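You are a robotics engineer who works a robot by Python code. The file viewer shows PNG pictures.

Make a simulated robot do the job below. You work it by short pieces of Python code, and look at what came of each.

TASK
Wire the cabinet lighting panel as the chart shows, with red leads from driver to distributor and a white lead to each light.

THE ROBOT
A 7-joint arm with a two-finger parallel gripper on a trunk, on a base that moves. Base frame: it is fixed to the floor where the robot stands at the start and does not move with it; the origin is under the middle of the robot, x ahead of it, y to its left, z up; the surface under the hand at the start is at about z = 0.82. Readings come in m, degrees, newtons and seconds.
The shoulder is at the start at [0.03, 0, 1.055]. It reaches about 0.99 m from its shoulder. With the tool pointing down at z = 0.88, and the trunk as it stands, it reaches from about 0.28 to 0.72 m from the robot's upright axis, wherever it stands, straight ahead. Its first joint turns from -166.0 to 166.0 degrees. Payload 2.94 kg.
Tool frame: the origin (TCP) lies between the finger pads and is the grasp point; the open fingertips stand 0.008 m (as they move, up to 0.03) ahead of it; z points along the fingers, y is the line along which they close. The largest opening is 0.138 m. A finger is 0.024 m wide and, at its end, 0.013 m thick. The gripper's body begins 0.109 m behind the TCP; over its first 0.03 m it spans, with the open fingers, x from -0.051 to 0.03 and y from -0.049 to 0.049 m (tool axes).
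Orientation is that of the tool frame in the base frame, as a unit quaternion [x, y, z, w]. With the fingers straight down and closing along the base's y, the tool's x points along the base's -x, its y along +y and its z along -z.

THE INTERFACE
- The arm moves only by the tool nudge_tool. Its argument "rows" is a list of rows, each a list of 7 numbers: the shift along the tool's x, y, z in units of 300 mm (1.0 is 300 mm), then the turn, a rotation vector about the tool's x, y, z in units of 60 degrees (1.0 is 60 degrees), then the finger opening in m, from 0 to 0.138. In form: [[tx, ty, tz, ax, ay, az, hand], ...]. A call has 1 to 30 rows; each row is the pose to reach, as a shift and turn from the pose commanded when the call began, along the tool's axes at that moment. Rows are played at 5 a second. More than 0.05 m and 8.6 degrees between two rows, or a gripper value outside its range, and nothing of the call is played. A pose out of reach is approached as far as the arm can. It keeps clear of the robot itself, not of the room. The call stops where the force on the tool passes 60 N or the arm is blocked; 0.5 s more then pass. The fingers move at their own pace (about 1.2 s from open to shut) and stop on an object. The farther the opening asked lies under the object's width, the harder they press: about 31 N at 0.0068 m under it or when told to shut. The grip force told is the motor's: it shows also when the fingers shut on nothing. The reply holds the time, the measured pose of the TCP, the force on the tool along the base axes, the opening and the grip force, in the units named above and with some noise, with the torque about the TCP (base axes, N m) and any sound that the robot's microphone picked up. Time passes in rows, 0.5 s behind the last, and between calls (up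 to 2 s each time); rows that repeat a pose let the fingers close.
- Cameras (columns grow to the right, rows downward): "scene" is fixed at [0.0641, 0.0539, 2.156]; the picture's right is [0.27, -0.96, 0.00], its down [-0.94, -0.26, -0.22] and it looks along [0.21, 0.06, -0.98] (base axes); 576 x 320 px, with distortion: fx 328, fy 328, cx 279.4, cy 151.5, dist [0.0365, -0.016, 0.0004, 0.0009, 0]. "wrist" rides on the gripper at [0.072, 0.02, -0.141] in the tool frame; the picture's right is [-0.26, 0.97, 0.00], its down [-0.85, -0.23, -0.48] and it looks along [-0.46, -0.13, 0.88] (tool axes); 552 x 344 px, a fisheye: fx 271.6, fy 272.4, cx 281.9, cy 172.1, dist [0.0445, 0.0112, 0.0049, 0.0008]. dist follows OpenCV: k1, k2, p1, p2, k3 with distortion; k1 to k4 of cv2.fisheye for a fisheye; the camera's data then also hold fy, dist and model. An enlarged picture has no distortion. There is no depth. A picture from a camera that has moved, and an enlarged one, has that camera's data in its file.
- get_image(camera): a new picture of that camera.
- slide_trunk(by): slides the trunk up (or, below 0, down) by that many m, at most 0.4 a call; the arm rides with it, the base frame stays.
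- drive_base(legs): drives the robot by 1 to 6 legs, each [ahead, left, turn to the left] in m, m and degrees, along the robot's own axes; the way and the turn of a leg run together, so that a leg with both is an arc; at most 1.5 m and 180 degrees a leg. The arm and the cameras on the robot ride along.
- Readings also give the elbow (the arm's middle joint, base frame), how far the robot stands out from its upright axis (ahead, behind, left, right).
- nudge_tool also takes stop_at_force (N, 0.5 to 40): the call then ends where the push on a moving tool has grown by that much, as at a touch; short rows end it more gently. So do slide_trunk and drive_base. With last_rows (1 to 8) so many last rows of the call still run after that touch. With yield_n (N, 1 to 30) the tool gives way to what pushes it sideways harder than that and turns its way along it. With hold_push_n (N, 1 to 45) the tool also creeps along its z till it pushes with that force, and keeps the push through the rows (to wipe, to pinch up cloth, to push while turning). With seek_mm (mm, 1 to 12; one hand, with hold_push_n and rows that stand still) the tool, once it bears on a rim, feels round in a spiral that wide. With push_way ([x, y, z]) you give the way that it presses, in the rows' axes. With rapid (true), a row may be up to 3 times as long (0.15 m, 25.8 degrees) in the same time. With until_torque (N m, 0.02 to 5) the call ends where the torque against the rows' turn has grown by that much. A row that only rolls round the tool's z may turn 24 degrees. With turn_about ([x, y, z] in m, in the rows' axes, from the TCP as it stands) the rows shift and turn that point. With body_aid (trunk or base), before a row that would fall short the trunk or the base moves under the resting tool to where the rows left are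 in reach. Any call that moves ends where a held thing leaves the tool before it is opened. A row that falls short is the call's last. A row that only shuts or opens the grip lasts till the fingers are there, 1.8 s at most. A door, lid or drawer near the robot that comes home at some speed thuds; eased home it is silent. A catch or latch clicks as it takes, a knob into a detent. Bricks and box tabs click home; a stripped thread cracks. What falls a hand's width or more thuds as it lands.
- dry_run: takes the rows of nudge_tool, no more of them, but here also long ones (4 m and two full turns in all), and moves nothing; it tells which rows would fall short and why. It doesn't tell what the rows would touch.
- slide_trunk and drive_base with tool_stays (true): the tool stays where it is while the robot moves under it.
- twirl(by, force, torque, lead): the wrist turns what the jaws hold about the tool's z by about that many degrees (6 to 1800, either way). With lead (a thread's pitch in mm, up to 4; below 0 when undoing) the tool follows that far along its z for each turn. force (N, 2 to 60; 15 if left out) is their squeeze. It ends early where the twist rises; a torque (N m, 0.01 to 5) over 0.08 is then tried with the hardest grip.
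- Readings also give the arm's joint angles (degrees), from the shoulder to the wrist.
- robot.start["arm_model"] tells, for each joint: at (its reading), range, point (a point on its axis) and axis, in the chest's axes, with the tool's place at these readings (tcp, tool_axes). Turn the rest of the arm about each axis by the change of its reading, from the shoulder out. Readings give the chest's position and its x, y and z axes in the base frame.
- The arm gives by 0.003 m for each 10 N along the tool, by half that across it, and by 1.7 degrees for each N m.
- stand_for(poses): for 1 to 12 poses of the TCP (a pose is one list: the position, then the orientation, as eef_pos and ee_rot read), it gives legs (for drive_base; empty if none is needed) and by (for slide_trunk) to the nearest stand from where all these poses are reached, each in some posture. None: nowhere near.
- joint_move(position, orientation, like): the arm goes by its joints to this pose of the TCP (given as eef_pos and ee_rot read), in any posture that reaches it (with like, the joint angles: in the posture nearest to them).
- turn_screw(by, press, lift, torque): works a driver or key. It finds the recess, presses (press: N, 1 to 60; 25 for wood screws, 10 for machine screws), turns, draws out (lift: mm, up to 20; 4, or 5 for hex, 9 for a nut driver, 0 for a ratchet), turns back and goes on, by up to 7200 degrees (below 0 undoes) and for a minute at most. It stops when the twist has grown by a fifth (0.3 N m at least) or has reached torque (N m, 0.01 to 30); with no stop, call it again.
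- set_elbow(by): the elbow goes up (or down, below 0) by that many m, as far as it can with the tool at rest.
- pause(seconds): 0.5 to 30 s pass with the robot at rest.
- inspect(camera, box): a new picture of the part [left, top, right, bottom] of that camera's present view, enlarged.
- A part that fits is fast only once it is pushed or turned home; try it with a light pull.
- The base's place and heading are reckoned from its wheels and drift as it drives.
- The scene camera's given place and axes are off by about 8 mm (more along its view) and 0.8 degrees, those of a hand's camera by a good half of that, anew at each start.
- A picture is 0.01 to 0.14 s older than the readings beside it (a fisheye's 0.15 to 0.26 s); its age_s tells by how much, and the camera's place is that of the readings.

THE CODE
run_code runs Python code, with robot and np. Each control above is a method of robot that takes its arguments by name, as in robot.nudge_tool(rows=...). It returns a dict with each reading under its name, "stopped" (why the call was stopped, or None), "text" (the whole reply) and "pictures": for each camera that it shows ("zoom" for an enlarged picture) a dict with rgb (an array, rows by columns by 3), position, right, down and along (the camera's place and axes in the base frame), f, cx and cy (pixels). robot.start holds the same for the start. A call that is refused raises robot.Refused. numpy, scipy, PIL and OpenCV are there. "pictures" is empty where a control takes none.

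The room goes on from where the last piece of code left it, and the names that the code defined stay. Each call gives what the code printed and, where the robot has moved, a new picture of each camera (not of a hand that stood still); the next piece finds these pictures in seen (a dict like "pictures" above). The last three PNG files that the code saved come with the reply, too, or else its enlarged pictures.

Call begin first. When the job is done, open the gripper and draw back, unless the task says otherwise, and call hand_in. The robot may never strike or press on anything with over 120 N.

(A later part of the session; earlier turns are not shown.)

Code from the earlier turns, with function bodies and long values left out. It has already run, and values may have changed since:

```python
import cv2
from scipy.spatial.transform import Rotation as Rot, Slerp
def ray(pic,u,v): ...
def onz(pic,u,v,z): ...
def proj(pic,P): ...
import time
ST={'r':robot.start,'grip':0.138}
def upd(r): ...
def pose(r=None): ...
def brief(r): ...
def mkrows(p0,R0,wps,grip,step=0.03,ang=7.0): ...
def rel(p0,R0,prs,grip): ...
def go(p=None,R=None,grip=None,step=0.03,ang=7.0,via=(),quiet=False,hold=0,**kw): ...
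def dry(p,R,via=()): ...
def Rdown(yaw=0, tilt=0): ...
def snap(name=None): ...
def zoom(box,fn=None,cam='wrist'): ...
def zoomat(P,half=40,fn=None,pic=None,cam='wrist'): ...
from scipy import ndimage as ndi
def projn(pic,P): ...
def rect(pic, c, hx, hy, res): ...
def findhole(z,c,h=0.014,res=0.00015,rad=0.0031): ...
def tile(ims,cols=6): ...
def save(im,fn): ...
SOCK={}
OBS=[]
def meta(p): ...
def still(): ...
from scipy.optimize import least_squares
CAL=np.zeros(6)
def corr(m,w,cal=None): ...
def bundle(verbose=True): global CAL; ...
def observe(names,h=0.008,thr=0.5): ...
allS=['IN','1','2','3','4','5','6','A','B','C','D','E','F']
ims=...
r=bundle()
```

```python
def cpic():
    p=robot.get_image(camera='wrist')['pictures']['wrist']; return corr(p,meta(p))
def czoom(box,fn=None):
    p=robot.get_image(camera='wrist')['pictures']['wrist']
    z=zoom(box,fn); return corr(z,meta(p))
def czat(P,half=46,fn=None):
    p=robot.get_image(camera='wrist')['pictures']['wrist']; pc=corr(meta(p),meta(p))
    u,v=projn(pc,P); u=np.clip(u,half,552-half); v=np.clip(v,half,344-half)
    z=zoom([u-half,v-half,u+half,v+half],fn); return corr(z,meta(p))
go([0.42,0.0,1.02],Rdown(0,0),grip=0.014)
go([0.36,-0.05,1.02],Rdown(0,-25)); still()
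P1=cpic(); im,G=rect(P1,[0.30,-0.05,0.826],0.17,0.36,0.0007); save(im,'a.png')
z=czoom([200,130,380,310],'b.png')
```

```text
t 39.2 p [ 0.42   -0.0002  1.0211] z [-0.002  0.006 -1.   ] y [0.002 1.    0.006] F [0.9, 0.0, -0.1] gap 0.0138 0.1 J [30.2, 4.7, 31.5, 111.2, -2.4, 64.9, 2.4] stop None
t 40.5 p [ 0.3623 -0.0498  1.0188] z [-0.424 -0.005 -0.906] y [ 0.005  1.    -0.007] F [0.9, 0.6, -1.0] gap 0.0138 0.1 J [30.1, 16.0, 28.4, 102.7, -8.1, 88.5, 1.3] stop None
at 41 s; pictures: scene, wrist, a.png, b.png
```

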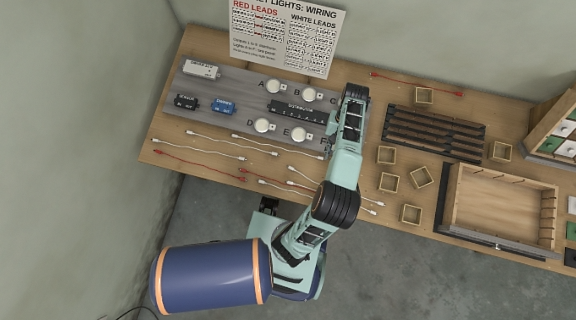

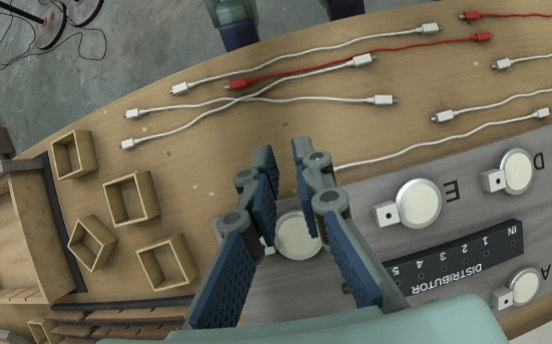

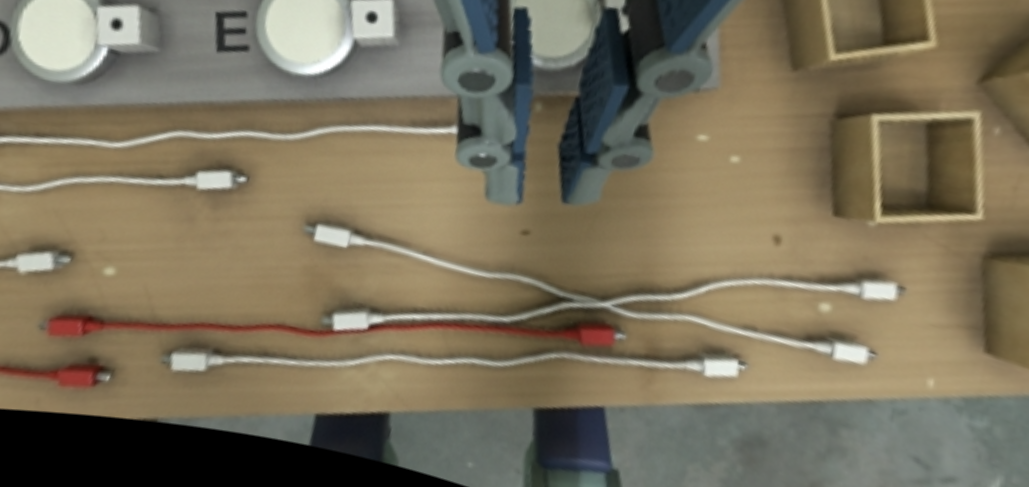

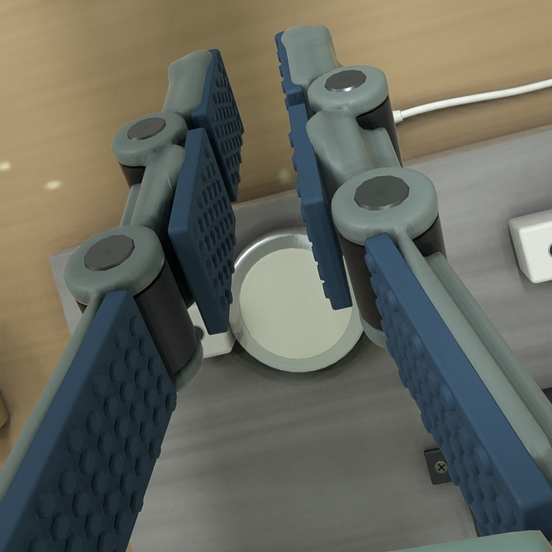

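```python
def totool(pic,r=None):
    p,R=pose(r); o=dict(pic); o['position']=R.T@(np.array(pic['position'])-p)
    for k in ('right','down','along'): o[k]=R.T@np.array(pic[k])
    return o
def onplane(pic,u,v,ax,val):
    o,d=ray(pic,u,v); return o+d*(val-o[ax])/d[ax]
zt=totool(z)
print(zt['position'])
for uv in [(216,50),(243,125),(204,125),(238,198),(205,130),(234,205),(229,330),(193,235)]:
    print(uv,onplane(zt,*uv,1,-0.0069)*1000)
for uv in [(277,35),(280,75),(286,98)]:
    print(uv,onplane(zt,*uv,1,0.0069)*1000)
go([0.36,0.17,0.93],Rdown(0,-20),grip=0.05); still()
za=czat([0.345,0.16,0.826],46,'a.png'); pa=cpic()
zb=czat([0.25,0.26,0.826],70,'b.png')
```

```text
[ 0.0792  0.0194 -0.1449]
(216, 50) [13.1208 -6.9    23.3007]
(243, 125) [-11.5328  -6.9     28.7321]
(204, 125) [ 15.4533  -6.9    -19.1191]
(238, 198) [ -8.4534  -6.9    -10.0172]
(205, 130) [ 14.6748  -6.9    -19.7489]
(234, 205) [ -5.6652  -6.9    -16.5692]
(229, 330) [ -5.0269  -6.9    -53.398 ]
(193, 235) [ 14.9704  -6.9    -53.3184]
(277, 35) [ 3.8122  6.9    46.6619]
(280, 75) [ 4.6483  6.9    18.6468]
(286, 98) [-1.2093  6.9    17.5477]
t 43.0 p [0.359  0.1727 0.9322] z [-0.343 -0.004 -0.939] y [-0.003  1.    -0.004] F [0.0, -0.7, -0.2] gap 0.0499 0.0 J [7.9, 25.0, 37.2, 107.6, -5.6, 70.1, 31.6] stop None
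at 43 s; pictures: scene, wrist, a.png, b.png
```

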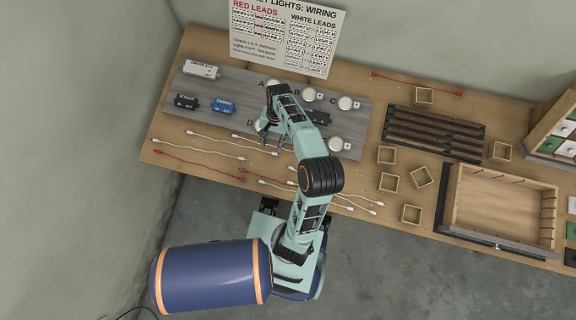

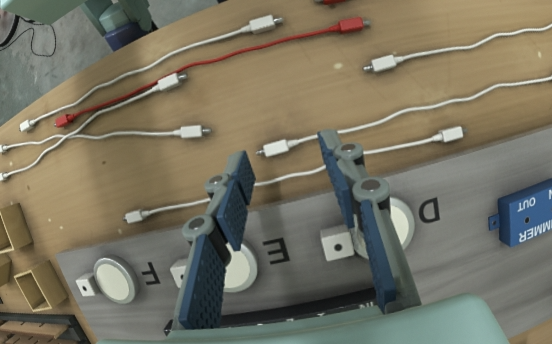

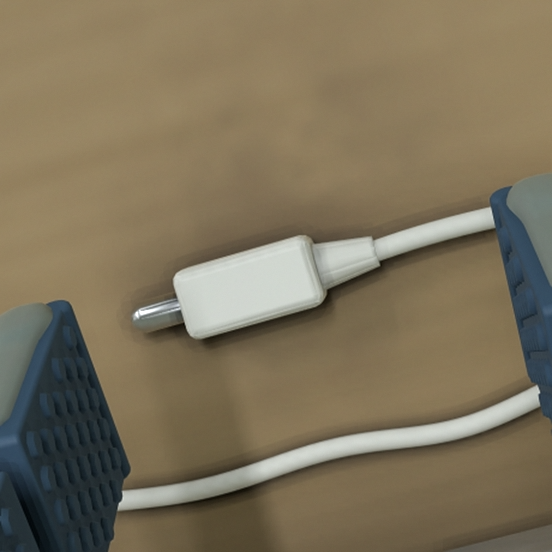

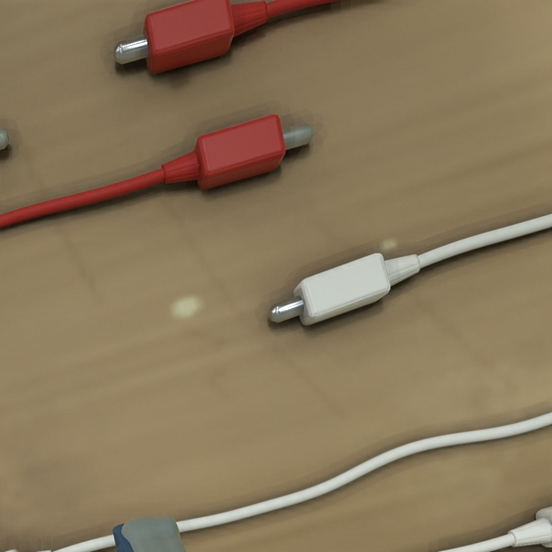

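```python
go([0.345,0.16,0.90],Rdown(-90,0),grip=0.05); still()
zc_=czat([0.345,0.16,0.83],46,'a.png')
go([0.345,0.15,0.90],Rdown(-90,45),grip=0.05); still()
zd_=czat([0.345,0.16,0.83],46,'b.png')
```

```text
t 46.6 p [0.3464 0.1589 0.8999] z [ 0.003  0.003 -1.   ] y [ 1.    -0.003  0.003] F [0.1, -1.1, -0.3] gap 0.0499 0.0 J [-6.8, 9.7, 21.3, 128.1, -5.2, 42.9, 121.8] stop None
t 49.1 p [0.3461 0.1505 0.9006] z [-0.001 -0.706 -0.708] y [ 1.    -0.001  0.001] F [-1.1, 0.1, 0.4] gap 0.0499 0.1 J [-33.2, 32.9, 17.5, 109.3, -36.0, 81.2, 160.8] stop None
at 50 s; pictures: scene, wrist, a.png, b.png
```

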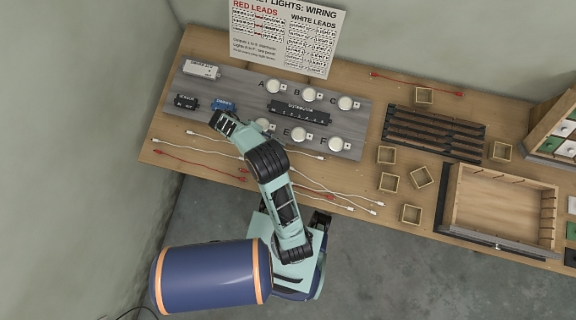

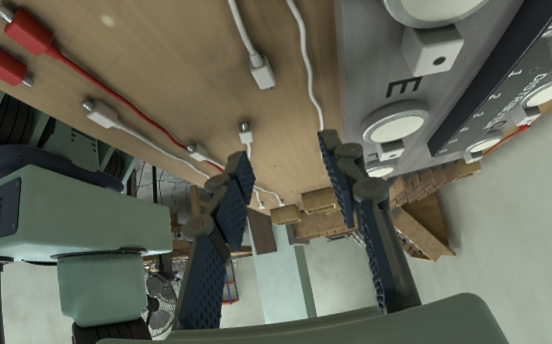

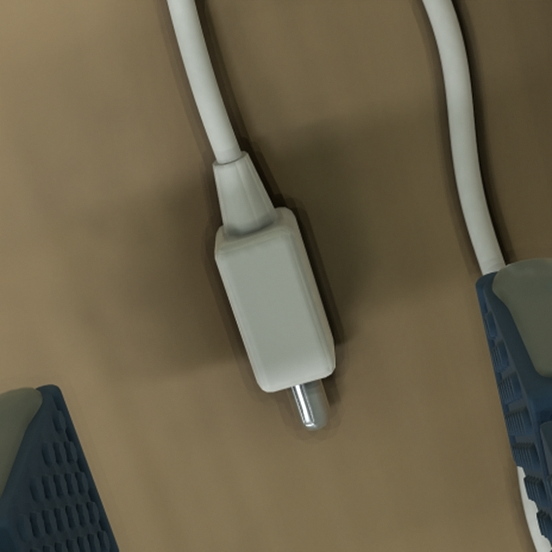

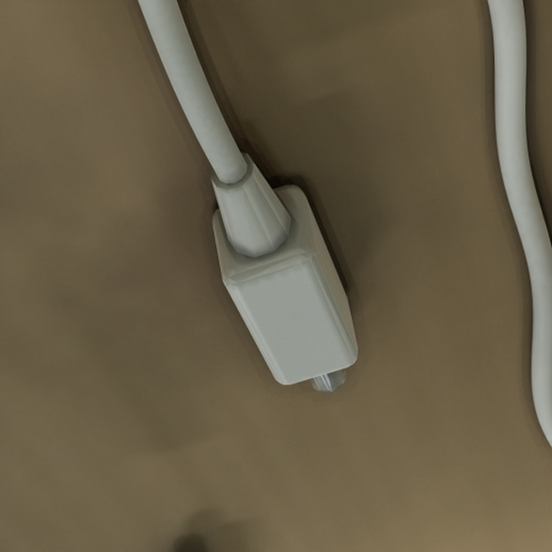

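```python
def tri(*obs):
    A=np.zeros((3,3)); b=np.zeros(3); L=[]
    for pic,u,v in obs:
        o,d=ray(pic,u,v); M=np.eye(3)-np.outer(d,d); A+=M; b+=M@o; L.append((M,o))
    P=np.linalg.solve(A,b); return P,[round(1000*np.linalg.norm(M@(P-o)),2) for M,o in L]
print('tip',tri((za,132,320),(zc_,316,430)))
print('relief',tri((za,376,250),(zc_,231,160),(zd_,232,170)))
print('FL',tri((za,173,276),(zc_,262,392),(zd_,279,386)))
print('FR',tri((za,193,340),(zc_,336,372),(zd_,358,361)))
print('BL',tri((za,308,234),(zc_,214,256),(zd_,223,283)))
print('BR',tri((za,326,302),(zc_,296,230),(zd_,312,254)))
go([0.345,0.15,0.93],Rdown(-90,0))
go([0.30,0.19,0.875],Rdown(-90,0),grip=0.012)
r=go([0.30,0.19,0.84],Rdown(-90,0),step=0.002,stop_at_force=3)
print(r['text'])
```

```text
tip (array([0.345 , 0.135 , 0.8279]), [np.float64(0.22), np.float64(0.22)])
relief (array([0.3438, 0.178 , 0.8257]), [np.float64(0.16), np.float64(0.3), np.float64(0.33)])
FL (array([0.3394, 0.1445, 0.8312]), [np.float64(0.25), np.float64(0.49), np.float64(0.27)])
FR (array([0.3506, 0.1449, 0.8311]), [np.float64(0.14), np.float64(0.4), np.float64(0.27)])
BL (array([0.3384, 0.1676, 0.8319]), [np.float64(0.54), np.float64(0.66), np.float64(0.5)])
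BR (array([0.35  , 0.1679, 0.8317]), [np.float64(0.38), np.float64(0.41), np.float64(0.14)])
t 51.4 p [0.3432 0.1493 0.9293] z [-0.003 -0.003 -1.   ] y [ 1.     0.006 -0.003] F [-0.9, -0.6, -0.2] gap 0.0499 0.1 J [-6.8, 5.3, 19.6, 127.0, -2.6, 48.3, 117.8] stop None
t 52.4 p [0.3005 0.1894 0.8744] z [-0.001 -0.004 -1.   ] y [ 1.    -0.006 -0.001] F [0.3, 1.1, -0.9] gap 0.0122 0.1 J [-14.3, 10.2, 22.3, 133.2, -6.7, 37.8, 131.8] stop None
t 56.2 p [0.3019 0.1913 0.847 ] z [ 0.004 -0.004 -1.   ] y [ 1.    -0.003  0.004] F [0.3, -0.5, 1.9] gap 0.0122 0.1 J [-16.0, 14.0, 20.9, 134.6, -9.7, 32.6, 134.8] stop stopped in row 17: the force on the tool changed by as much as was asked; the commanded pose now lies on the row's line, as far along as the tool got
time_s: 56.2
eef_pos: [0.3019, 0.1913, 0.847]
ee_rot: [0.708, 0.706, 0.0, 0.003]
contact_force: [0.3, -0.5, 1.9]
ft_torque: [0.0, 0.0, 0.0]
finger_gap: 0.0122
finger_force: 0.1
joint angles: [-16.0, 14.0, 20.9, 134.6, -9.7, 32.6, 134.8]
elbow: [0.1418, 0.0473, 1.3987]
joints allow a turn about the tool's z of: [110.0, -360.0]
trunk travel left (down, up): [-0.275, 0.178]
robot x, y, heading: [-0.0042, 0.0003, 0.2]
stands out: [0.354, 0.283, 0.288, 0.283]
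chest position: [0.0003, 0.0001, 1.0537]
chest axes: [[1.0, 0.0, 0.0], [0.0, 1.0, 0.0], [0.0, 0.0, 1.0]]
stopped in row 17: the force on the tool changed by as much as was asked; the commanded pose now lies on the row's line, as far along as the tool got
at 56 s; pictures: scene, wrist
```

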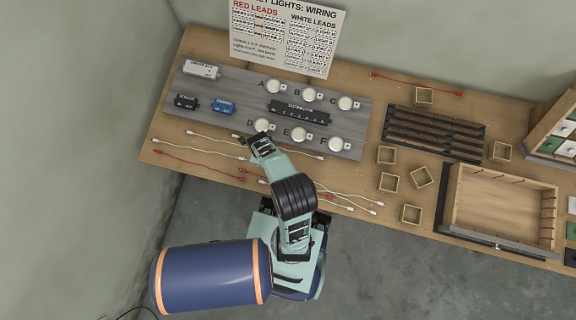

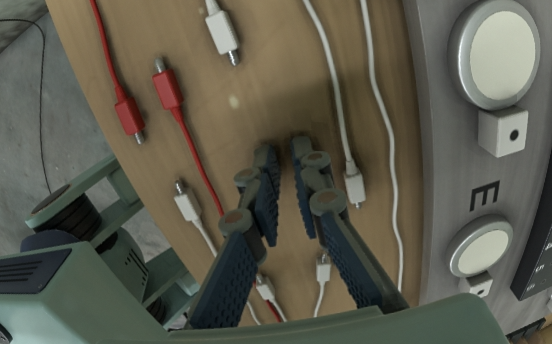

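```python
from scipy.optimize import minimize
ZT=0.820
def _sph(n=40):
    i=np.arange(n)+0.5; ph=np.arccos(1-2*i/n); th=np.pi*(1+5**.5)*i
    return np.stack([np.cos(th)*np.sin(ph),np.sin(th)*np.sin(ph),np.cos(ph)],1)
def _circ(a,r,n=16):
    t=np.linspace(0,2*np.pi,n,endpoint=False); return np.stack([np.full(n,a),r*np.cos(t),r*np.sin(t)],1)
def mkmodel(L=0.012,Wd=0.006,rr=0.0012,tip=0.0218,rb=0.00265):
    body=np.concatenate([np.array([sa*(L-rr),sb*(Wd-rr),sc*(Wd-rr)])+rr*_sph() for sa in(-1,1) for sb in(-1,1) for sc in(-1,1)])
    from scipy.spatial import ConvexHull
    body=body[ConvexHull(body).vertices]
    bar=np.concatenate([_circ(L,rb),_circ(tip-0.002,rb),_circ(tip-0.0008,rb*0.8),_circ(tip,rb*0.4)])
    rel_=np.concatenate([_circ(-L,0.0044),_circ(-L-0.010,0.0026)])
    return [body,bar,rel_]
MODEL=mkmodel()
def outline(pic,c,Rm,ds=3.0):
    hs=[cv2.convexHull(projn(pic,c+m@Rm.T).astype(np.float32))[:,0,:] for m in MODEL]
    pts=[];nrm=[];idx=[]
    for k,h in enumerate(hs):
        hh=np.vstack([h,h[:1]]); seg=np.diff(hh,axis=0); l=np.linalg.norm(seg,axis=1)+1e-9; s=np.r_[0,np.cumsum(l)]
        t=(np.arange([90,30,24][k])+0.5)/[90,30,24][k]*s[-1]; j=np.clip(np.searchsorted(s,t)-1,0,len(l)-1)
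        p=hh[j]+seg[j]*((t-s[j])/l[j])[:,None]; n=np.stack([seg[j,1],-seg[j,0]],1)/l[j][:,None]
        keep=np.ones(len(p),bool)
        for k2,h2 in enumerate(hs):
            if k2==k or (k>0 and k2>0): continue
            e=np.roll(h2,-1,0)-h2
            cr=e[None,:,0]*(p[:,None,1]-h2[None,:,1])-e[None,:,1]*(p[:,None,0]-h2[None,:,0])
            keep&=~((cr>=0).all(1)|(cr<=0).all(1))
        pts.append(p[keep]); nrm.append(n[keep]); idx.append(np.full(keep.sum(),k))
    return np.concatenate(pts),np.concatenate(nrm),np.concatenate(idx)
def feat(pic,sig):
    im=pic['rgb'].astype(np.float32)+12; L=np.log(im)
    F=np.stack([0.35*L.mean(2),L[...,0]-L[...,2],L[...,0]-L[...,1]],-1)
    F=cv2.GaussianBlur(F,(0,0),sig)
    return np.concatenate([cv2.Sobel(F,cv2.CV_32F,1,0,ksize=3),cv2.Sobel(F,cv2.CV_32F,0,1,ksize=3)],-1)*sig/8
def escore(pic,Fg,c,Rm,mask=None):
    p,n,k=outline(pic,c,Rm)
    g=np.stack([ndi.map_coordinates(Fg[...,i],[p[:,1],p[:,0]],order=1) for i in range(6)],1)
    d=np.linalg.norm(g[:,:3]*n[:,:1]+g[:,3:]*n[:,1:],axis=1)
    v=d/(d+0.06)
    if mask is not None:
        m=ndi.map_coordinates(mask,[p[:,1],p[:,0]],order=1); return (v*m).sum()/(m.sum()+3)
    return v.mean()
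def Rplug(yaw,pitch=0,roll=0): return Rot.from_euler('ZYX',[yaw,pitch,roll],degrees=True).as_matrix()
def fitplug(pics,x0,free=(0,1,3),grid=0.004,frame=None,masks=None,sigs=(6,3,1.5)):
    # x = x,y,z (m), yaw,pitch,roll (deg)
    x=np.array(x0,float); sc=np.array([.001,.001,.001,3,3,6]); free=list(free)
    masks=masks or [None]*len(pics)
    fr=frame or (lambda x:(x[:3],Rplug(*x[3:])))
    for it,sig in enumerate(sigs):
        Fs=[feat(p,sig) for p in pics]
        def f(d):
            xx=x.copy(); xx[free]+=d*sc[free]; c,Rm=fr(xx)
            return -np.mean([escore(p,F,c,Rm,m) for p,F,m in zip(pics,Fs,masks)])
        d0=np.zeros(len(free))
        if it==0 and grid>0:
            g=np.arange(-grid*1000,grid*1000+.1,1.0); cand=[np.r_[a,b,d0[2:]] for a in g for b in g]
            d0=cand[int(np.argmin([f(d) for d in cand]))]
        s=minimize(f,d0,method='Nelder-Mead',options=dict(initial_simplex=np.vstack([d0,d0+np.eye(len(free))*sig/6]),xatol=.02,fatol=1e-4,maxfev=300))
        x[free]+=s.x*sc[free]
    return x,-s.fun
def overlay(pic,c,Rm,crop=130):
    im=pic['rgb'].copy(); p,n,k=outline(pic,c,Rm)
    for q in p: cv2.circle(im,(int(round(q[0])),int(round(q[1]))),1,(0,255,0),-1)
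    u,v=projn(pic,c).astype(int); H,W_=im.shape[:2]
    u=np.clip(u,crop,W_-crop); v=np.clip(v,crop,H-crop)
    return im[v-crop:v+crop,u-crop:u+crop]
t0=time.time()
for pics,free in (([za],(0,1,3)),([zc_],(0,1,3)),([za,zc_,zd_],(0,1,2,3,4,5))):
    x,s=fitplug(pics,[0.346,0.158,ZT+0.006,-85,0,0],free); print(x,s,time.time()-t0)
save(tile([overlay(p,x[:3],Rplug(*x[3:]),180) for p in (za,zc_,zd_)]),'a.png')
go([0.30,0.19,0.93])
```

```text
[  0.3447   0.156    0.826  -87.695    0.       0.    ] 0.6229811310768127 0.5377087593078613
[  0.3441   0.1564   0.826  -88.039    0.       0.    ] 0.6321146488189697 0.9150595664978027
[  0.3447   0.1558   0.8256 -87.7705   0.7799   1.9251] 0.5197593569755554 3.749425172805786
t 57.2 p [0.2984 0.1879 0.9315] z [ 0.     0.006 -1.   ] y [ 1.    -0.003 -0.   ] F [0.8, -0.6, -0.5] gap 0.0122 0.1 J [-12.7, 1.9, 22.4, 130.8, -0.7, 47.2, 125.7] stop None
at 57 s; pictures: scene, wrist, a.png
```

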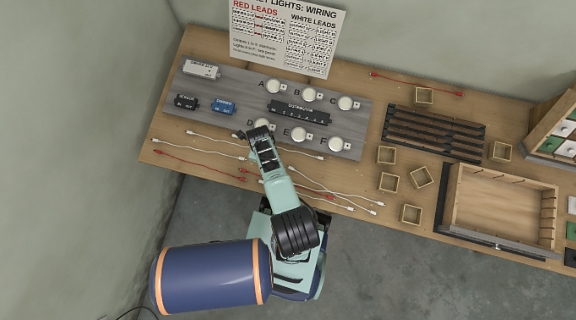

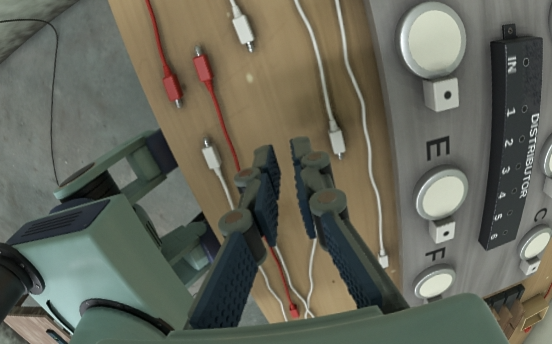

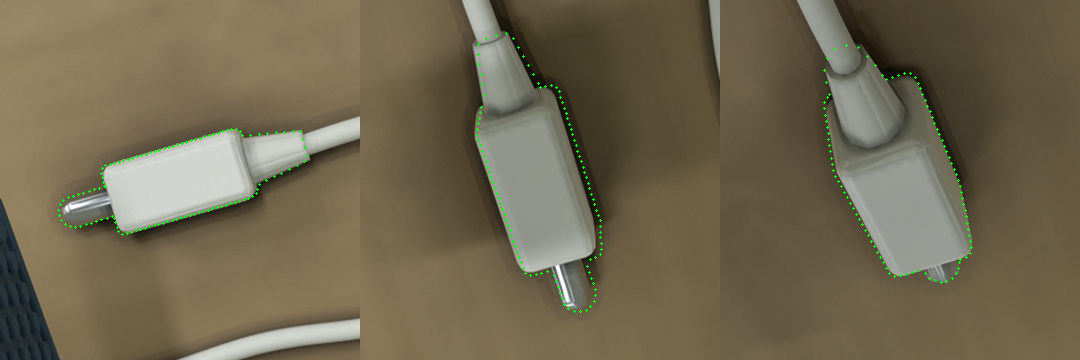

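```python
TIPZ=0.0275
def grasp_pose(c,yaw,opt=1,th=45,back=0.0075,zsurf=None,clear=0.0012):
    a=np.array([np.cos(np.radians(yaw)),np.sin(np.radians(yaw)),0])
    if opt==1: R=Rdown(yaw-180,-th); K=np.array([-0.012,0,TIPZ])
    else: R=Rdown(yaw,th); K=np.array([0.012,0,TIPZ])
    zs=c[2]-0.006 if zsurf is None else zsurf
    Kw=np.array(c)-a*back; Kw[2]=zs+clear
    return Kw-R@K,R
def lookplug(x0,fn='a.png',free=(0,1,3),grid=0.006,half=46):
    z=czat(np.array(x0[:3]),half)
    x,s=fitplug([z],x0,free,grid=grid)
    print('plug',x,'score',round(s,3))
    save(overlay(z,x[:3],Rplug(*x[3:]),220),fn)
    return x,z
x0=[0.217,0.617,ZT+0.006,88,0,0]
p,R=grasp_pose(x0[:3],x0[3]); print(p,R)
go([0.26,0.42,0.96],Rdown(-90,-20),grip=0.03)
dry(p,R,via=[(p+[0,0,0.06],R)])
go(p+[0,0,0.06],R); still()
x,z=lookplug(x0,grid=0.01)
```

```text
[0.2164 0.5986 0.8491] [[ 0.0247  0.9994  0.0247]
 [ 0.7067 -0.0349  0.7067]
 [ 0.7071  0.     -0.7071]]
t 59.3 p [0.2607 0.4217 0.9585] z [-0.001  0.34  -0.94 ] y [1.    0.004 0.001] F [-0.8, 0.0, 0.2] gap 0.0297 0.0 J [-27.2, 12.9, 31.0, 116.5, 6.9, 36.0, 141.4] stop None
every row is in reach
t 61.2 p [0.2152 0.599  0.9079] z [ 0.026  0.704 -0.709] y [ 0.999 -0.033  0.003] F [-0.7, -0.5, -0.7] gap 0.0297 0.0 J [-36.7, 33.7, 36.7, 113.5, 12.9, -3.5, 139.7] stop None
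plug [ 0.2178  0.6171  0.826  88.0839  0.      0.    ] score 0.692
at 62 s; pictures: scene, wrist, a.png
```

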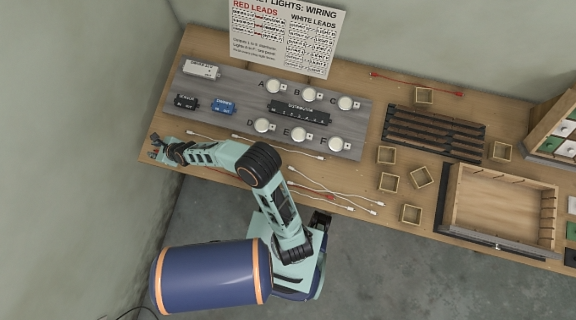

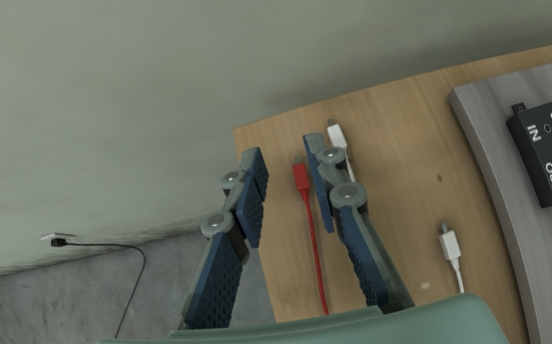

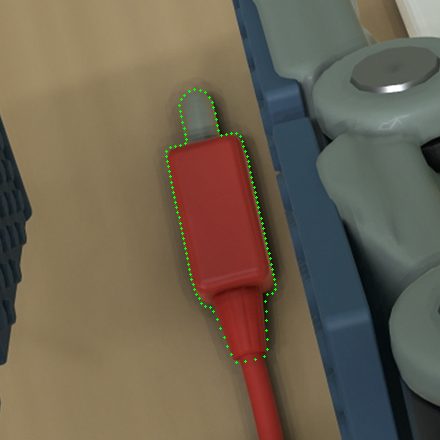

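```python
for i in range(5):
    r=still(); print(r['eef_pos'],r['ee_rot'],r['contact_force'])
def err(p,R):
    p0,R0=pose(); return (p0-p)*1000,np.degrees(Rot.from_matrix(R0@R.T).as_rotvec())
def fine(p,R,tol=0.5,n=3,**kw):
    for i in range(n):
        e,a=err(p,R)
        if np.linalg.norm(e)<tol and np.linalg.norm(a)<0.5: break
        go(p,R,quiet=True,hold=1,**kw)
    e,a=err(p,R); print('err',e.round(1),a.round(1),'F',ST['r']['contact_force'])
p,R=grasp_pose(x[:3],x[3])
go(p+[0,0,0.015],R,grip=0.026,hold=1); print(err(p+[0,0,0.015],R))
fine(p+[0,0,0.015],R)
x,z=lookplug(x,grid=0.002)
```

```text
[0.2158, 0.5985, 0.9089] [0.663, 0.643, 0.276, -0.265] [0.7, 0.2, 0.5]
[0.2158, 0.5985, 0.9089] [0.663, 0.643, 0.276, -0.265] [0.3, 0.5, 0.8]
[0.2158, 0.5985, 0.9089] [0.663, 0.643, 0.276, -0.265] [0.4, 0.6, -0.2]
[0.2158, 0.5985, 0.9089] [0.663, 0.643, 0.276, -0.265] [0.7, 0.4, -0.5]
[0.2158, 0.5985, 0.9089] [0.663, 0.643, 0.276, -0.265] [0.2, 0.6, 0.0]
t 65.1 p [0.2174 0.5978 0.8641] z [ 0.025  0.707 -0.707] y [ 0.999 -0.032  0.004] F [0.3, -0.1, 0.4] gap 0.0259 0.1 J [-37.0, 39.5, 35.9, 114.1, 7.5, -9.0, 141.9] stop None
(array([ 0.1704, -0.8728, -0.0307]), array([-0.0006, -0.2034,  0.0771]))
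err [0.7 0.4 0.5] [-0.2  0.1  0.3] F [0.0, -0.4, 0.4]
plug [ 0.2203  0.6183  0.826  87.8406  0.      0.    ] score 0.696
at 67 s; pictures: scene, wrist, a.png
```

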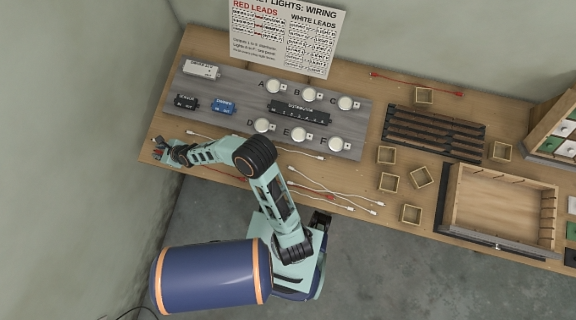

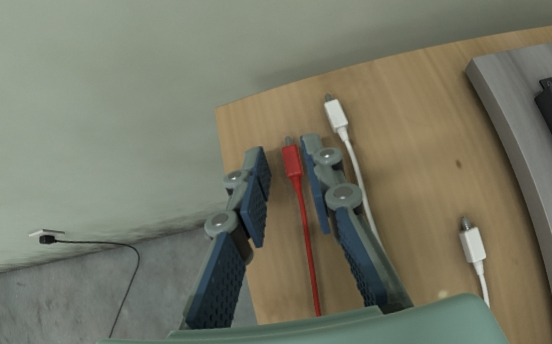

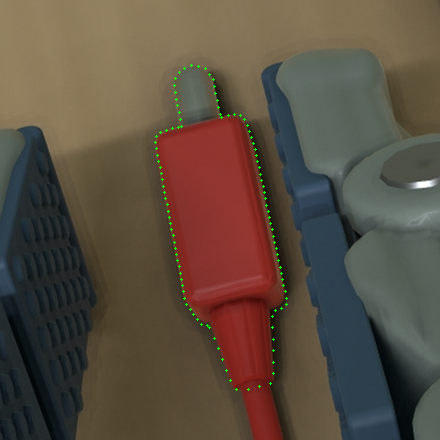

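```python
p,R=grasp_pose(x[:3],x[3])
go(p+[0,0,0.006],R)
r=go(p-[0,0,0.004],R,step=0.001,stop_at_force=3)
print('touch offset',err(p,R))
p0,R0=pose()
def shift(dw=(0,0,0),grip=None,hold=0,step=0.03,quiet=False,**kw):
    # pure shift (base axes) relative to the commanded pose
    p0,R0=pose()
    if grip is not None: ST['grip']=grip
    dw=np.array(dw,float); n=max(1,int(np.ceil(np.linalg.norm(dw)/step-1e-9)))
    rows=[list(map(float,np.r_[R0.T@dw*i/n/0.3,0,0,0,ST['grip']])) for i in list(range(1,n+1))+[n]*hold]
    r=upd(robot.nudge_tool(rows=rows,**kw))
    if not quiet or r['stopped']: brief(r)
    return r
shift([0,0,0.0012],hold=1)
print(err(p,R))
r=shift(grip=0.0,hold=3); print(r['text'])
z=czat(x[:3],46,'a.png')
```

```text
t 67.3 p [0.2183 0.5981 0.8545] z [ 0.027  0.704 -0.71 ] y [ 0.999 -0.037  0.001] F [0.5, 0.6, -0.3] gap 0.0259 0.0 J [-37.2, 41.2, 35.6, 113.6, 7.5, -9.9, 141.3] stop None
t 69.2 p [0.2186 0.6005 0.8497] z [ 0.025  0.713 -0.7  ] y [ 0.999 -0.038 -0.002] F [-1.1, 0.4, 0.1] gap 0.0259 0.0 J [-36.8, 42.3, 36.1, 113.7, 7.0, -11.1, 141.0] stop stopped in row 7: the force on the tool changed by as much as was asked; the commanded pose now lies on the row's line, as far along as the tool got
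touch offset (array([-0.9656,  0.6217,  0.5693]), array([0.5471, 0.0912, 0.0074]))
t 69.7 p [0.2186 0.6004 0.8498] z [ 0.024  0.712 -0.702] y [ 0.999 -0.036 -0.003] F [0.4, 0.7, 0.1] gap 0.0259 0.0 J [-36.7, 42.3, 36.1, 113.6, 7.0, -11.1, 141.0] stop None
(array([-0.9656,  0.5217,  0.6693]), array([0.4418, 0.137 , 0.1141]))
t 71.1 p [0.2186 0.6004 0.8503] z [ 0.024  0.712 -0.702] y [ 0.999 -0.036 -0.003] F [0.5, -0.3, 0.2] gap 0.0119 31.0 J [-36.7, 42.2, 36.1, 113.6, 7.1, -10.9, 141.0] stop None
time_s: 71.1
eef_pos: [0.2186, 0.6004, 0.8503]
ee_rot: [0.664, 0.64, 0.277, -0.269]
contact_force: [0.5, -0.3, 0.2]
mean force: [-0.07, -0.01, 0.27]
ft_torque: [-0.01, 0.01, -0.01]
finger_gap: 0.0119
finger_force: 31.0
joint angles: [-36.7, 42.2, 36.1, 113.6, 7.1, -10.9, 141.0]
elbow: [0.2269, 0.174, 1.3036]
joints allow a turn about the tool's z of: [140.0, -360.0]
trunk travel left (down, up): [-0.275, 0.178]
robot x, y, heading: [-0.0042, 0.0003, 0.2]
stands out: [0.293, 0.283, 0.63, 0.283]
chest position: [0.0003, 0.0001, 1.0536]
chest axes: [[1.0, 0.0, 0.0], [0.0, 1.0, 0.0], [0.0, 0.0, 1.0]]
at 71 s; pictures: scene, wrist, a.png
```

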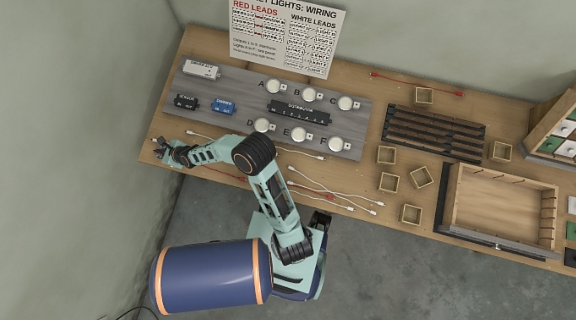

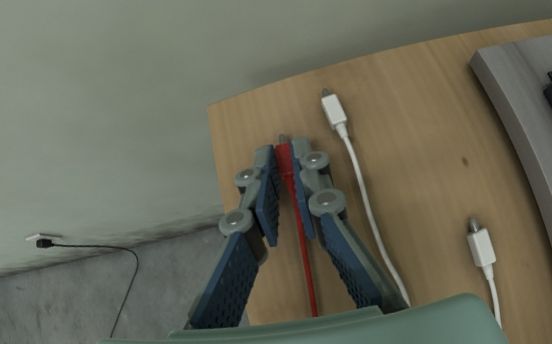

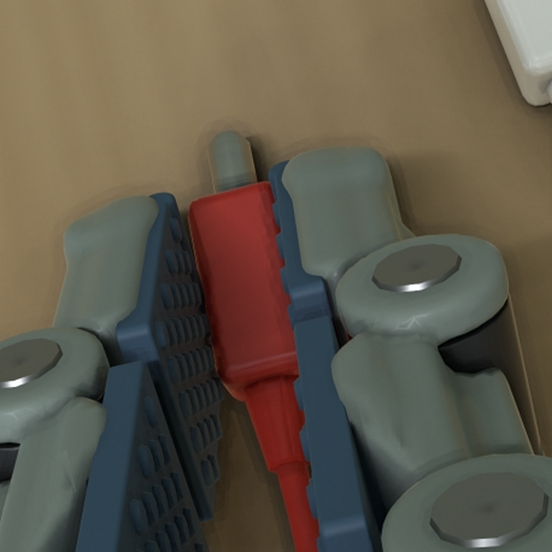

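```python
HB=[241,112,333,204]
def handpic():
    return totool(czoom(HB))
hp=handpic()
def fingermask(hp):
    # hide what the +y finger covers: project its box
    m=np.ones(hp['rgb'].shape[:2],np.float32)
    B=np.array([[x,y,z] for x in(-0.012,0.0125) for y in(0.0052,0.02) for z in(-0.06,0.028)])
    h=cv2.convexHull(projn(hp,B).astype(np.float32)).astype(np.int32)
    cv2.fillConvexPoly(m,h,0); return m
def inhand_from_world(x):
    p0,R0=pose(); return R0.T@(x[:3]-p0),R0.T@Rplug(*x[3:])
def fithand(c,Rm,free=(0,1),hp=None,fn='a.png',grid=0.002):
    # params: along plug, lateral, up (m), yaw, pitch, roll
    hp=hp or handpic(); m=fingermask(hp)
    fr=lambda x:(c+Rm@x[:3],Rm@Rplug(*x[3:]))
    xx,s=fitplug([hp],np.zeros(6),free,grid=grid,frame=fr,masks=[m],sigs=(4,2,1.5))
    c2,R2=fr(xx)
    im=hp['rgb'].copy(); h2=dict(hp); h2['rgb']=(im*(0.75+0.25*m[...,None])).astype(np.uint8)
    if fn: save(overlay(h2,c2,R2,200),fn)
    print('inhand d',(xx[:3]*1000).round(2),xx[3:].round(1),'score',round(s,3),'c',(c2*1000).round(1),'axis',R2[:,0].round(3),'tip',((c2+R2[:,0]*0.0218)*1000).round(1))
    return c2,R2
c,Rm=inhand_from_world(x); print(c*1000,Rm)
def snapaxes(c,Rm):
    a=Rm[:,0].copy(); a[1]=0; a/=np.linalg.norm(a); b=np.array([0,np.sign(Rm[1,1]),0.]); return c,np.stack([a,b,np.cross(a,b)],1)
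c,Rm=snapaxes(c,Rm)
c,Rm=fithand(c,Rm,hp=hp)
shift([0,-0.01,0.05],step=0.015); still()
c2,Rm2=fithand(c,Rm,fn='b.png')
c2,Rm2=fithand(c,Rm,free=(0,1,2,3,4),fn='c.png')
```

```text
[-4.6993  1.0855 29.8548] [[ 0.7017 -0.0005  0.7125]
 [ 0.002  -1.     -0.0027]
 [ 0.7125  0.0033 -0.7017]]
inhand d [-1.45  2.17  0.  ] [0. 0. 0.] score 0.671 c [-5.7 -1.1 28.8] axis [0.702 0.    0.712] tip [ 9.6 -1.1 44.4]
t 72.4 p [0.2191 0.5899 0.9013] z [ 0.024  0.712 -0.702] y [ 0.999 -0.036 -0.003] F [0.6, -0.3, 0.0] gap 0.0119 30.0 J [-33.5, 34.8, 39.0, 115.3, 9.3, -5.4, 141.6] stop None
inhand d [-0.74 -0.94  0.  ] [0. 0. 0.] score 0.695 c [-6.2 -0.1 28.3] axis [0.702 0.    0.712] tip [ 9.1 -0.1 43.8]
inhand d [ 1.71 -0.15 -5.8 ] [-0.3 -1.1  0. ] score 0.726 c [-8.7 -0.9 34.1] axis [0.715 0.006 0.699] tip [ 6.9 -0.8 49.3]
at 73 s; pictures: scene, wrist, a.png, b.png, c.png
```

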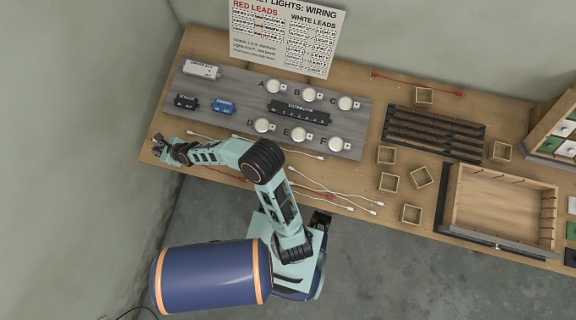

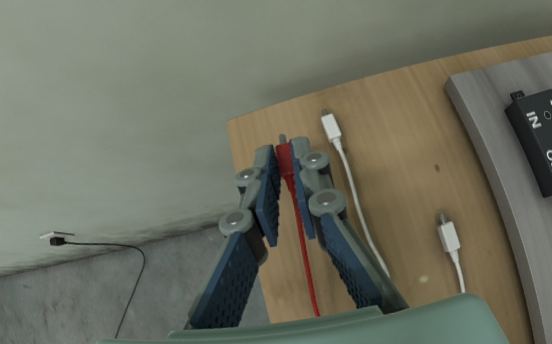

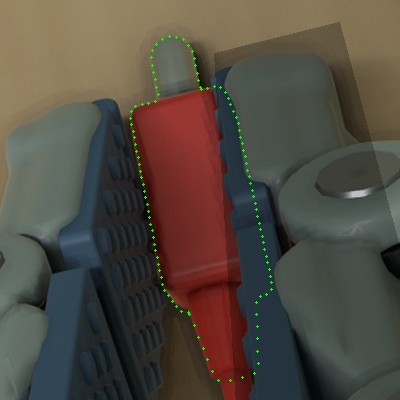

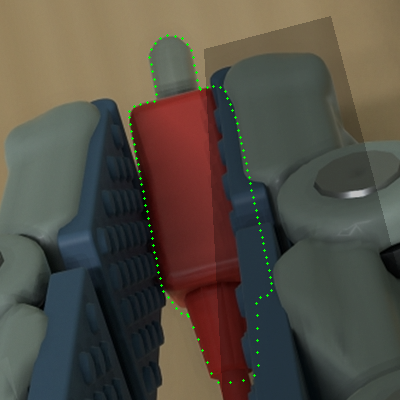

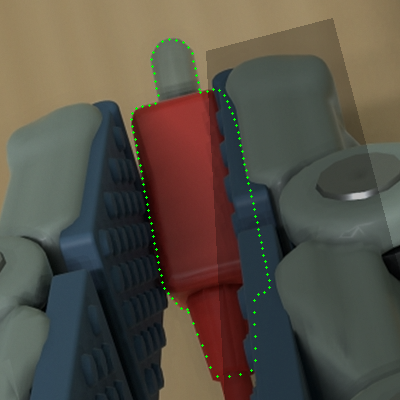

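```python
Ps=[];Rs=[];seenk=set()
for o in OBS:
    p0,R0=o['pose']; k=tuple(p0)
    if k in seenk: continue
    seenk.add(k); w=o['w']
    Ps.append(R0.T@(w['position']-p0)); Rs.append(R0.T@np.stack([w['right'],w['down'],w['along']],1))
print(np.array(Ps)*1000)
Rm_=Rot.from_matrix(np.array(Rs)).mean(); print(Rm_.as_matrix()); print(np.degrees((Rot.from_matrix(np.array(Rs))*Rm_.inv()).as_rotvec()))
for i in range(3):
    w=robot.get_image(camera='wrist')['pictures']['wrist']; print(w['position'],w['along'])
```

```text
[[  73.5223   19.7533 -141.2533]
 [  73.5561   18.7526 -140.8474]
 [  73.0242   18.2022 -142.392 ]
 [  72.9813   20.5831 -142.3212]
 [  73.0732   19.684  -139.1484]
 [  73.279    19.607  -141.7   ]
 [  74.1766   19.0034 -141.3   ]
 [  74.177    19.1034 -141.3   ]
 [  74.2839   20.3384 -141.347 ]
 [  72.6463   19.9657 -141.249 ]
 [  73.3939   18.7115 -143.1494]
 [  71.8431   17.8047 -141.1934]
 [  73.2217   18.841  -140.8879]]
[[-0.2616 -0.8491 -0.4589]
 [ 0.9652 -0.2307 -0.1234]
 [-0.0011 -0.4752  0.8799]]
[[-0.0002 -0.334   0.0544]
 [-0.0049  0.0805  0.0195]
 [-0.0316  0.0037 -0.0629]
 [ 0.0312  0.0117 -0.1527]
 [ 0.2215  0.0634  0.0272]
 [ 0.0323  0.037   0.1101]
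 [-0.0964 -0.0121  0.0185]
 [-0.0964 -0.0096  0.0189]
 [ 0.0225  0.0956  0.09  ]
 [-0.0284  0.0507  0.0271]
 [ 0.0323  0.0293  0.0223]
 [-0.1077  0.0076 -0.0644]
 [ 0.0259 -0.0238 -0.1082]]
[0.2366 0.5386 1.0505] [-0.1149  0.3094 -0.944 ]
[0.2366 0.5386 1.0505] [-0.1149  0.3094 -0.944 ]
[0.2366 0.5386 1.0505] [-0.1149  0.3094 -0.944 ]
at 73 s; pictures: none, as the robot has not moved
```

```python
CT_p=np.array(Ps).mean(0); CT_R=Rm_.as_matrix()
def toolcam(z,w):
    # zoom/wrist picture z expressed in the tool frame, through the fixed mount
    Rw=np.stack([w['right'],w['down'],w['along']],1); M=CT_R@Rw.T
    o=dict(z); o['position']=CT_p.copy()
    for k in ('right','down','along'): o[k]=M@np.array(z[k])
    wt=dict(right=CT_R[:,0],down=CT_R[:,1],along=CT_R[:,2])
    return corr(o,wt)
def campose(w):
    Rw=np.stack([w['right'],w['down'],w['along']],1); R=Rot.from_matrix(Rw@CT_R.T).as_matrix()
    return np.array(w['position'])-R@CT_p,R
def handpic(box=None):
    w=robot.get_image(camera='wrist')['pictures']['wrist']; return toolcam(zoom(box or HB),w)
hp=handpic()
c2,Rm2=fithand(c,Rm,hp=hp,fn='b.png')
im=cv2.resize(hp['rgb'],None,fx=2,fy=2,interpolation=cv2.INTER_CUBIC)
for y in(-0.006,0.006):
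    B=np.array([[0.012,y,-0.012],[0.012,y,0.0275],[-0.012,y,0.0275],[-0.012,y,-0.012]])
    cv2.polylines(im,[(projn(hp,B)*2).astype(np.int32)],True,(255,255,0),1)
save(im,'a.png')
```

```text
inhand d [ 1.47 -1.09  0.  ] [0. 0. 0.] score 0.714 c [-4.7  0.  29.9] axis [0.702 0.    0.712] tip [10.6  0.  45.4]
at 73 s; pictures: b.png, a.png
```

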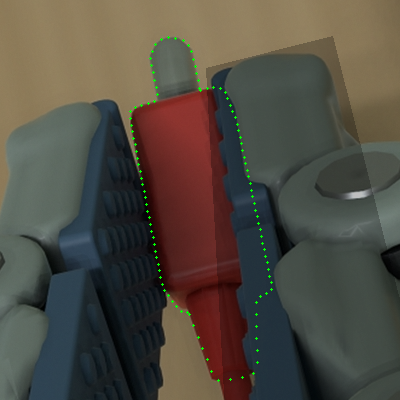

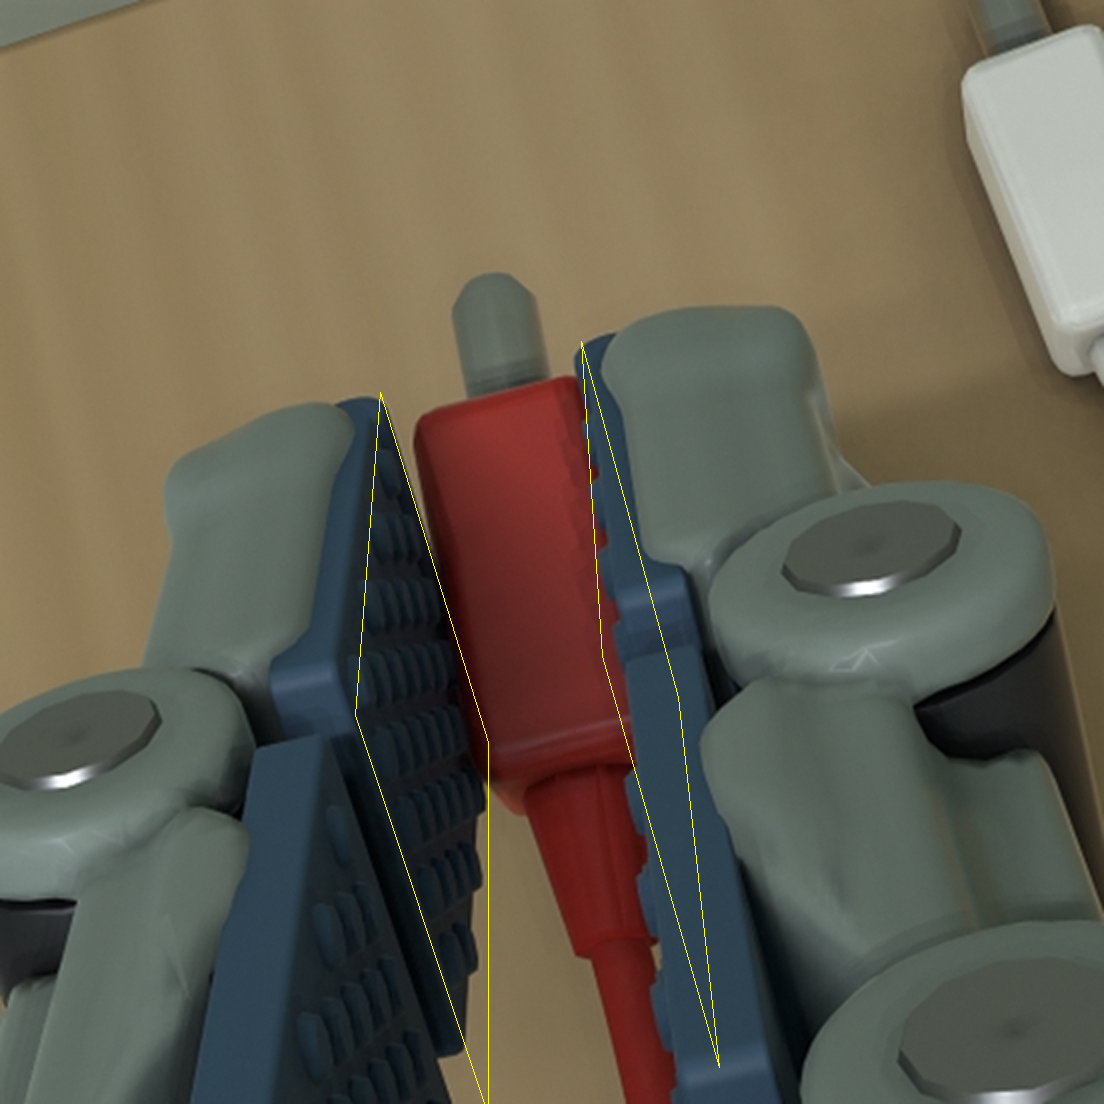

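```python
EST={'p':None,'R':None}
def meas(r=None):
    r=r or ST['r']; p=np.array(r['eef_pos'],float); R=Rot.from_quat(r['ee_rot']).as_matrix()
    w=r.get('pictures',{}).get('wrist')
    if w is not None:
        p2,R2=campose(w)
        if np.linalg.norm(p2-p)<0.004: p=(p+p2)/2; R=Rot.from_matrix([R,R2]).mean().as_matrix()
    return p,R
def upd(r,pred=None,k=0.4):
    if 'eef_pos' in r:
        ST['r']=r; p,R=meas(r)
        if pred is not None and not r['stopped'] and np.linalg.norm(p-pred[0])<0.0035 and Rot.from_matrix(R@pred[1].T).magnitude()<0.02:
            p=pred[0]+k*(p-pred[0]); R=Rot.from_rotvec(k*Rot.from_matrix(R@pred[1].T).as_rotvec()).as_matrix()@pred[1]
        EST['p'],EST['R']=p,R
    return r
def pose(r=None):
    if r is not None: return meas(r)
    return EST['p'].copy(),EST['R'].copy()
upd(ST['r'])
def still(s=0.5): return upd(robot.pause(seconds=s),pred=pose(),k=0.25)
def sounds(r):
    return [l for l in r['text'].split('\n') if any(w in l.lower() for w in('sound','click','thud','heard','micro'))]
def brief(r):
    p,R=pose()
    print('t',r.get('time_s'),'p',p,'z',R[:,2].round(2),'F',r['contact_force'],'gap',r['finger_gap'],'J',[int(j) for j in r['joint angles']],r['stopped'] or '',*sounds(r))
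def go(p=None,R=None,grip=None,step=0.025,ang=7.0,via=(),quiet=False,hold=0,**kw):
    p0,R0=pose()
    if p is None: p=p0
    if R is None: R=R0
    if grip is not None: ST['grip']=grip
    prs=mkrows(p0,R0,list(via)+[(p,R)],ST['grip'],step,ang)
    prs+= [prs[-1]]*hold
    while prs:
        p0,R0=pose()
        n=min(len(prs),30)
        for i in range(n):
            if np.degrees(Rot.from_matrix(R0.T@prs[i][1]).magnitude())>150: n=i; break
        r=upd(robot.nudge_tool(rows=rel(p0,R0,prs[:n],ST['grip']),**kw),pred=prs[n-1]); last=prs[n-1]; prs=prs[n:]
        if r['stopped']: break
        if np.linalg.norm(pose()[0]-last[0])>0.01: print('SHORT',r['text']); r['stopped']='short'; break
    if not quiet or r['stopped'] or sounds(r): brief(r)
    return r
def shift(dw=(0,0,0),grip=None,hold=0,step=0.025,quiet=False,**kw):
    p0,R0=pose(); return go(p0+np.array(dw,float),R0,grip=grip,hold=hold,step=step,quiet=quiet,**kw)
def worldcam(z,w):
    t=toolcam(z,w); p,R=pose(); o=dict(t); o['position']=p+R@t['position']
    for k in ('right','down','along'): o[k]=R@t[k]
    return o
def cpic():
    w=robot.get_image(camera='wrist')['pictures']['wrist']; return worldcam(w,w)
def czoom(box,fn=None):
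    w=robot.get_image(camera='wrist')['pictures']['wrist']; return worldcam(zoom(box,fn),w)
def czat(P,half=46,fn=None):
    w=robot.get_image(camera='wrist')['pictures']['wrist']; pc=worldcam(meta(w),w)
    u,v=projn(pc,P); u=np.clip(u,half,552-half); v=np.clip(v,half,344-half)
    return worldcam(zoom([u-half,v-half,u+half,v+half],fn),w)
def looksock(n,h=0.008):
    z=czat(SOCK[n]); P,s,rd,im=findhole(z,SOCK[n],h); print('socket',n,'d',((P-SOCK[n])*1000).round(1)[:2],'score',round(s,2)); return P,s,im
HAND=dict(c=c2,R=Rm2)
def ins_pose(S,yaw,h):
    a=HAND['R'][:,0]; tilt=np.degrees(np.arctan2(a[0],a[2])); R=Rdown(yaw,tilt)
    tip=HAND['c']+a*0.0218
    return np.array(S)+[0,0,h]-R@tip,R
go([0.30,0.56,0.98],Rdown(-50,-10),via=[(np.array([0.23,0.58,0.95]),pose()[1])])
go([0.41,0.56,0.96],Rdown(0,0)); still()
P,s,im=looksock('sIN'); P2,s,im2=looksock('sOUT'); save(tile([im,im2]),'a.png')
p,R=ins_pose(SOCK['sIN'],10,0.03); dry(p,R)
```

```text
t 75.5 p [0.3001 0.5602 0.98  ] z [-0.11  0.13 -0.99] F [-0.3, -0.3, -0.6] gap 0.0119 J [-42, 43, 33, 65, -14, 71, 121] 
t 77.7 p [0.4098 0.5601 0.9603] z [ 0.  0. -1.] F [-0.5, -0.9, 0.2] gap 0.0119 J [-46, 60, 33, 34, -29, 89, 64] 
socket sIN d [ 0.2 -6. ] score 0.05
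socket sOUT d [-0.1 -4.7] score 0.05
every row is in reach
at 78 s; pictures: scene, wrist, a.png
```

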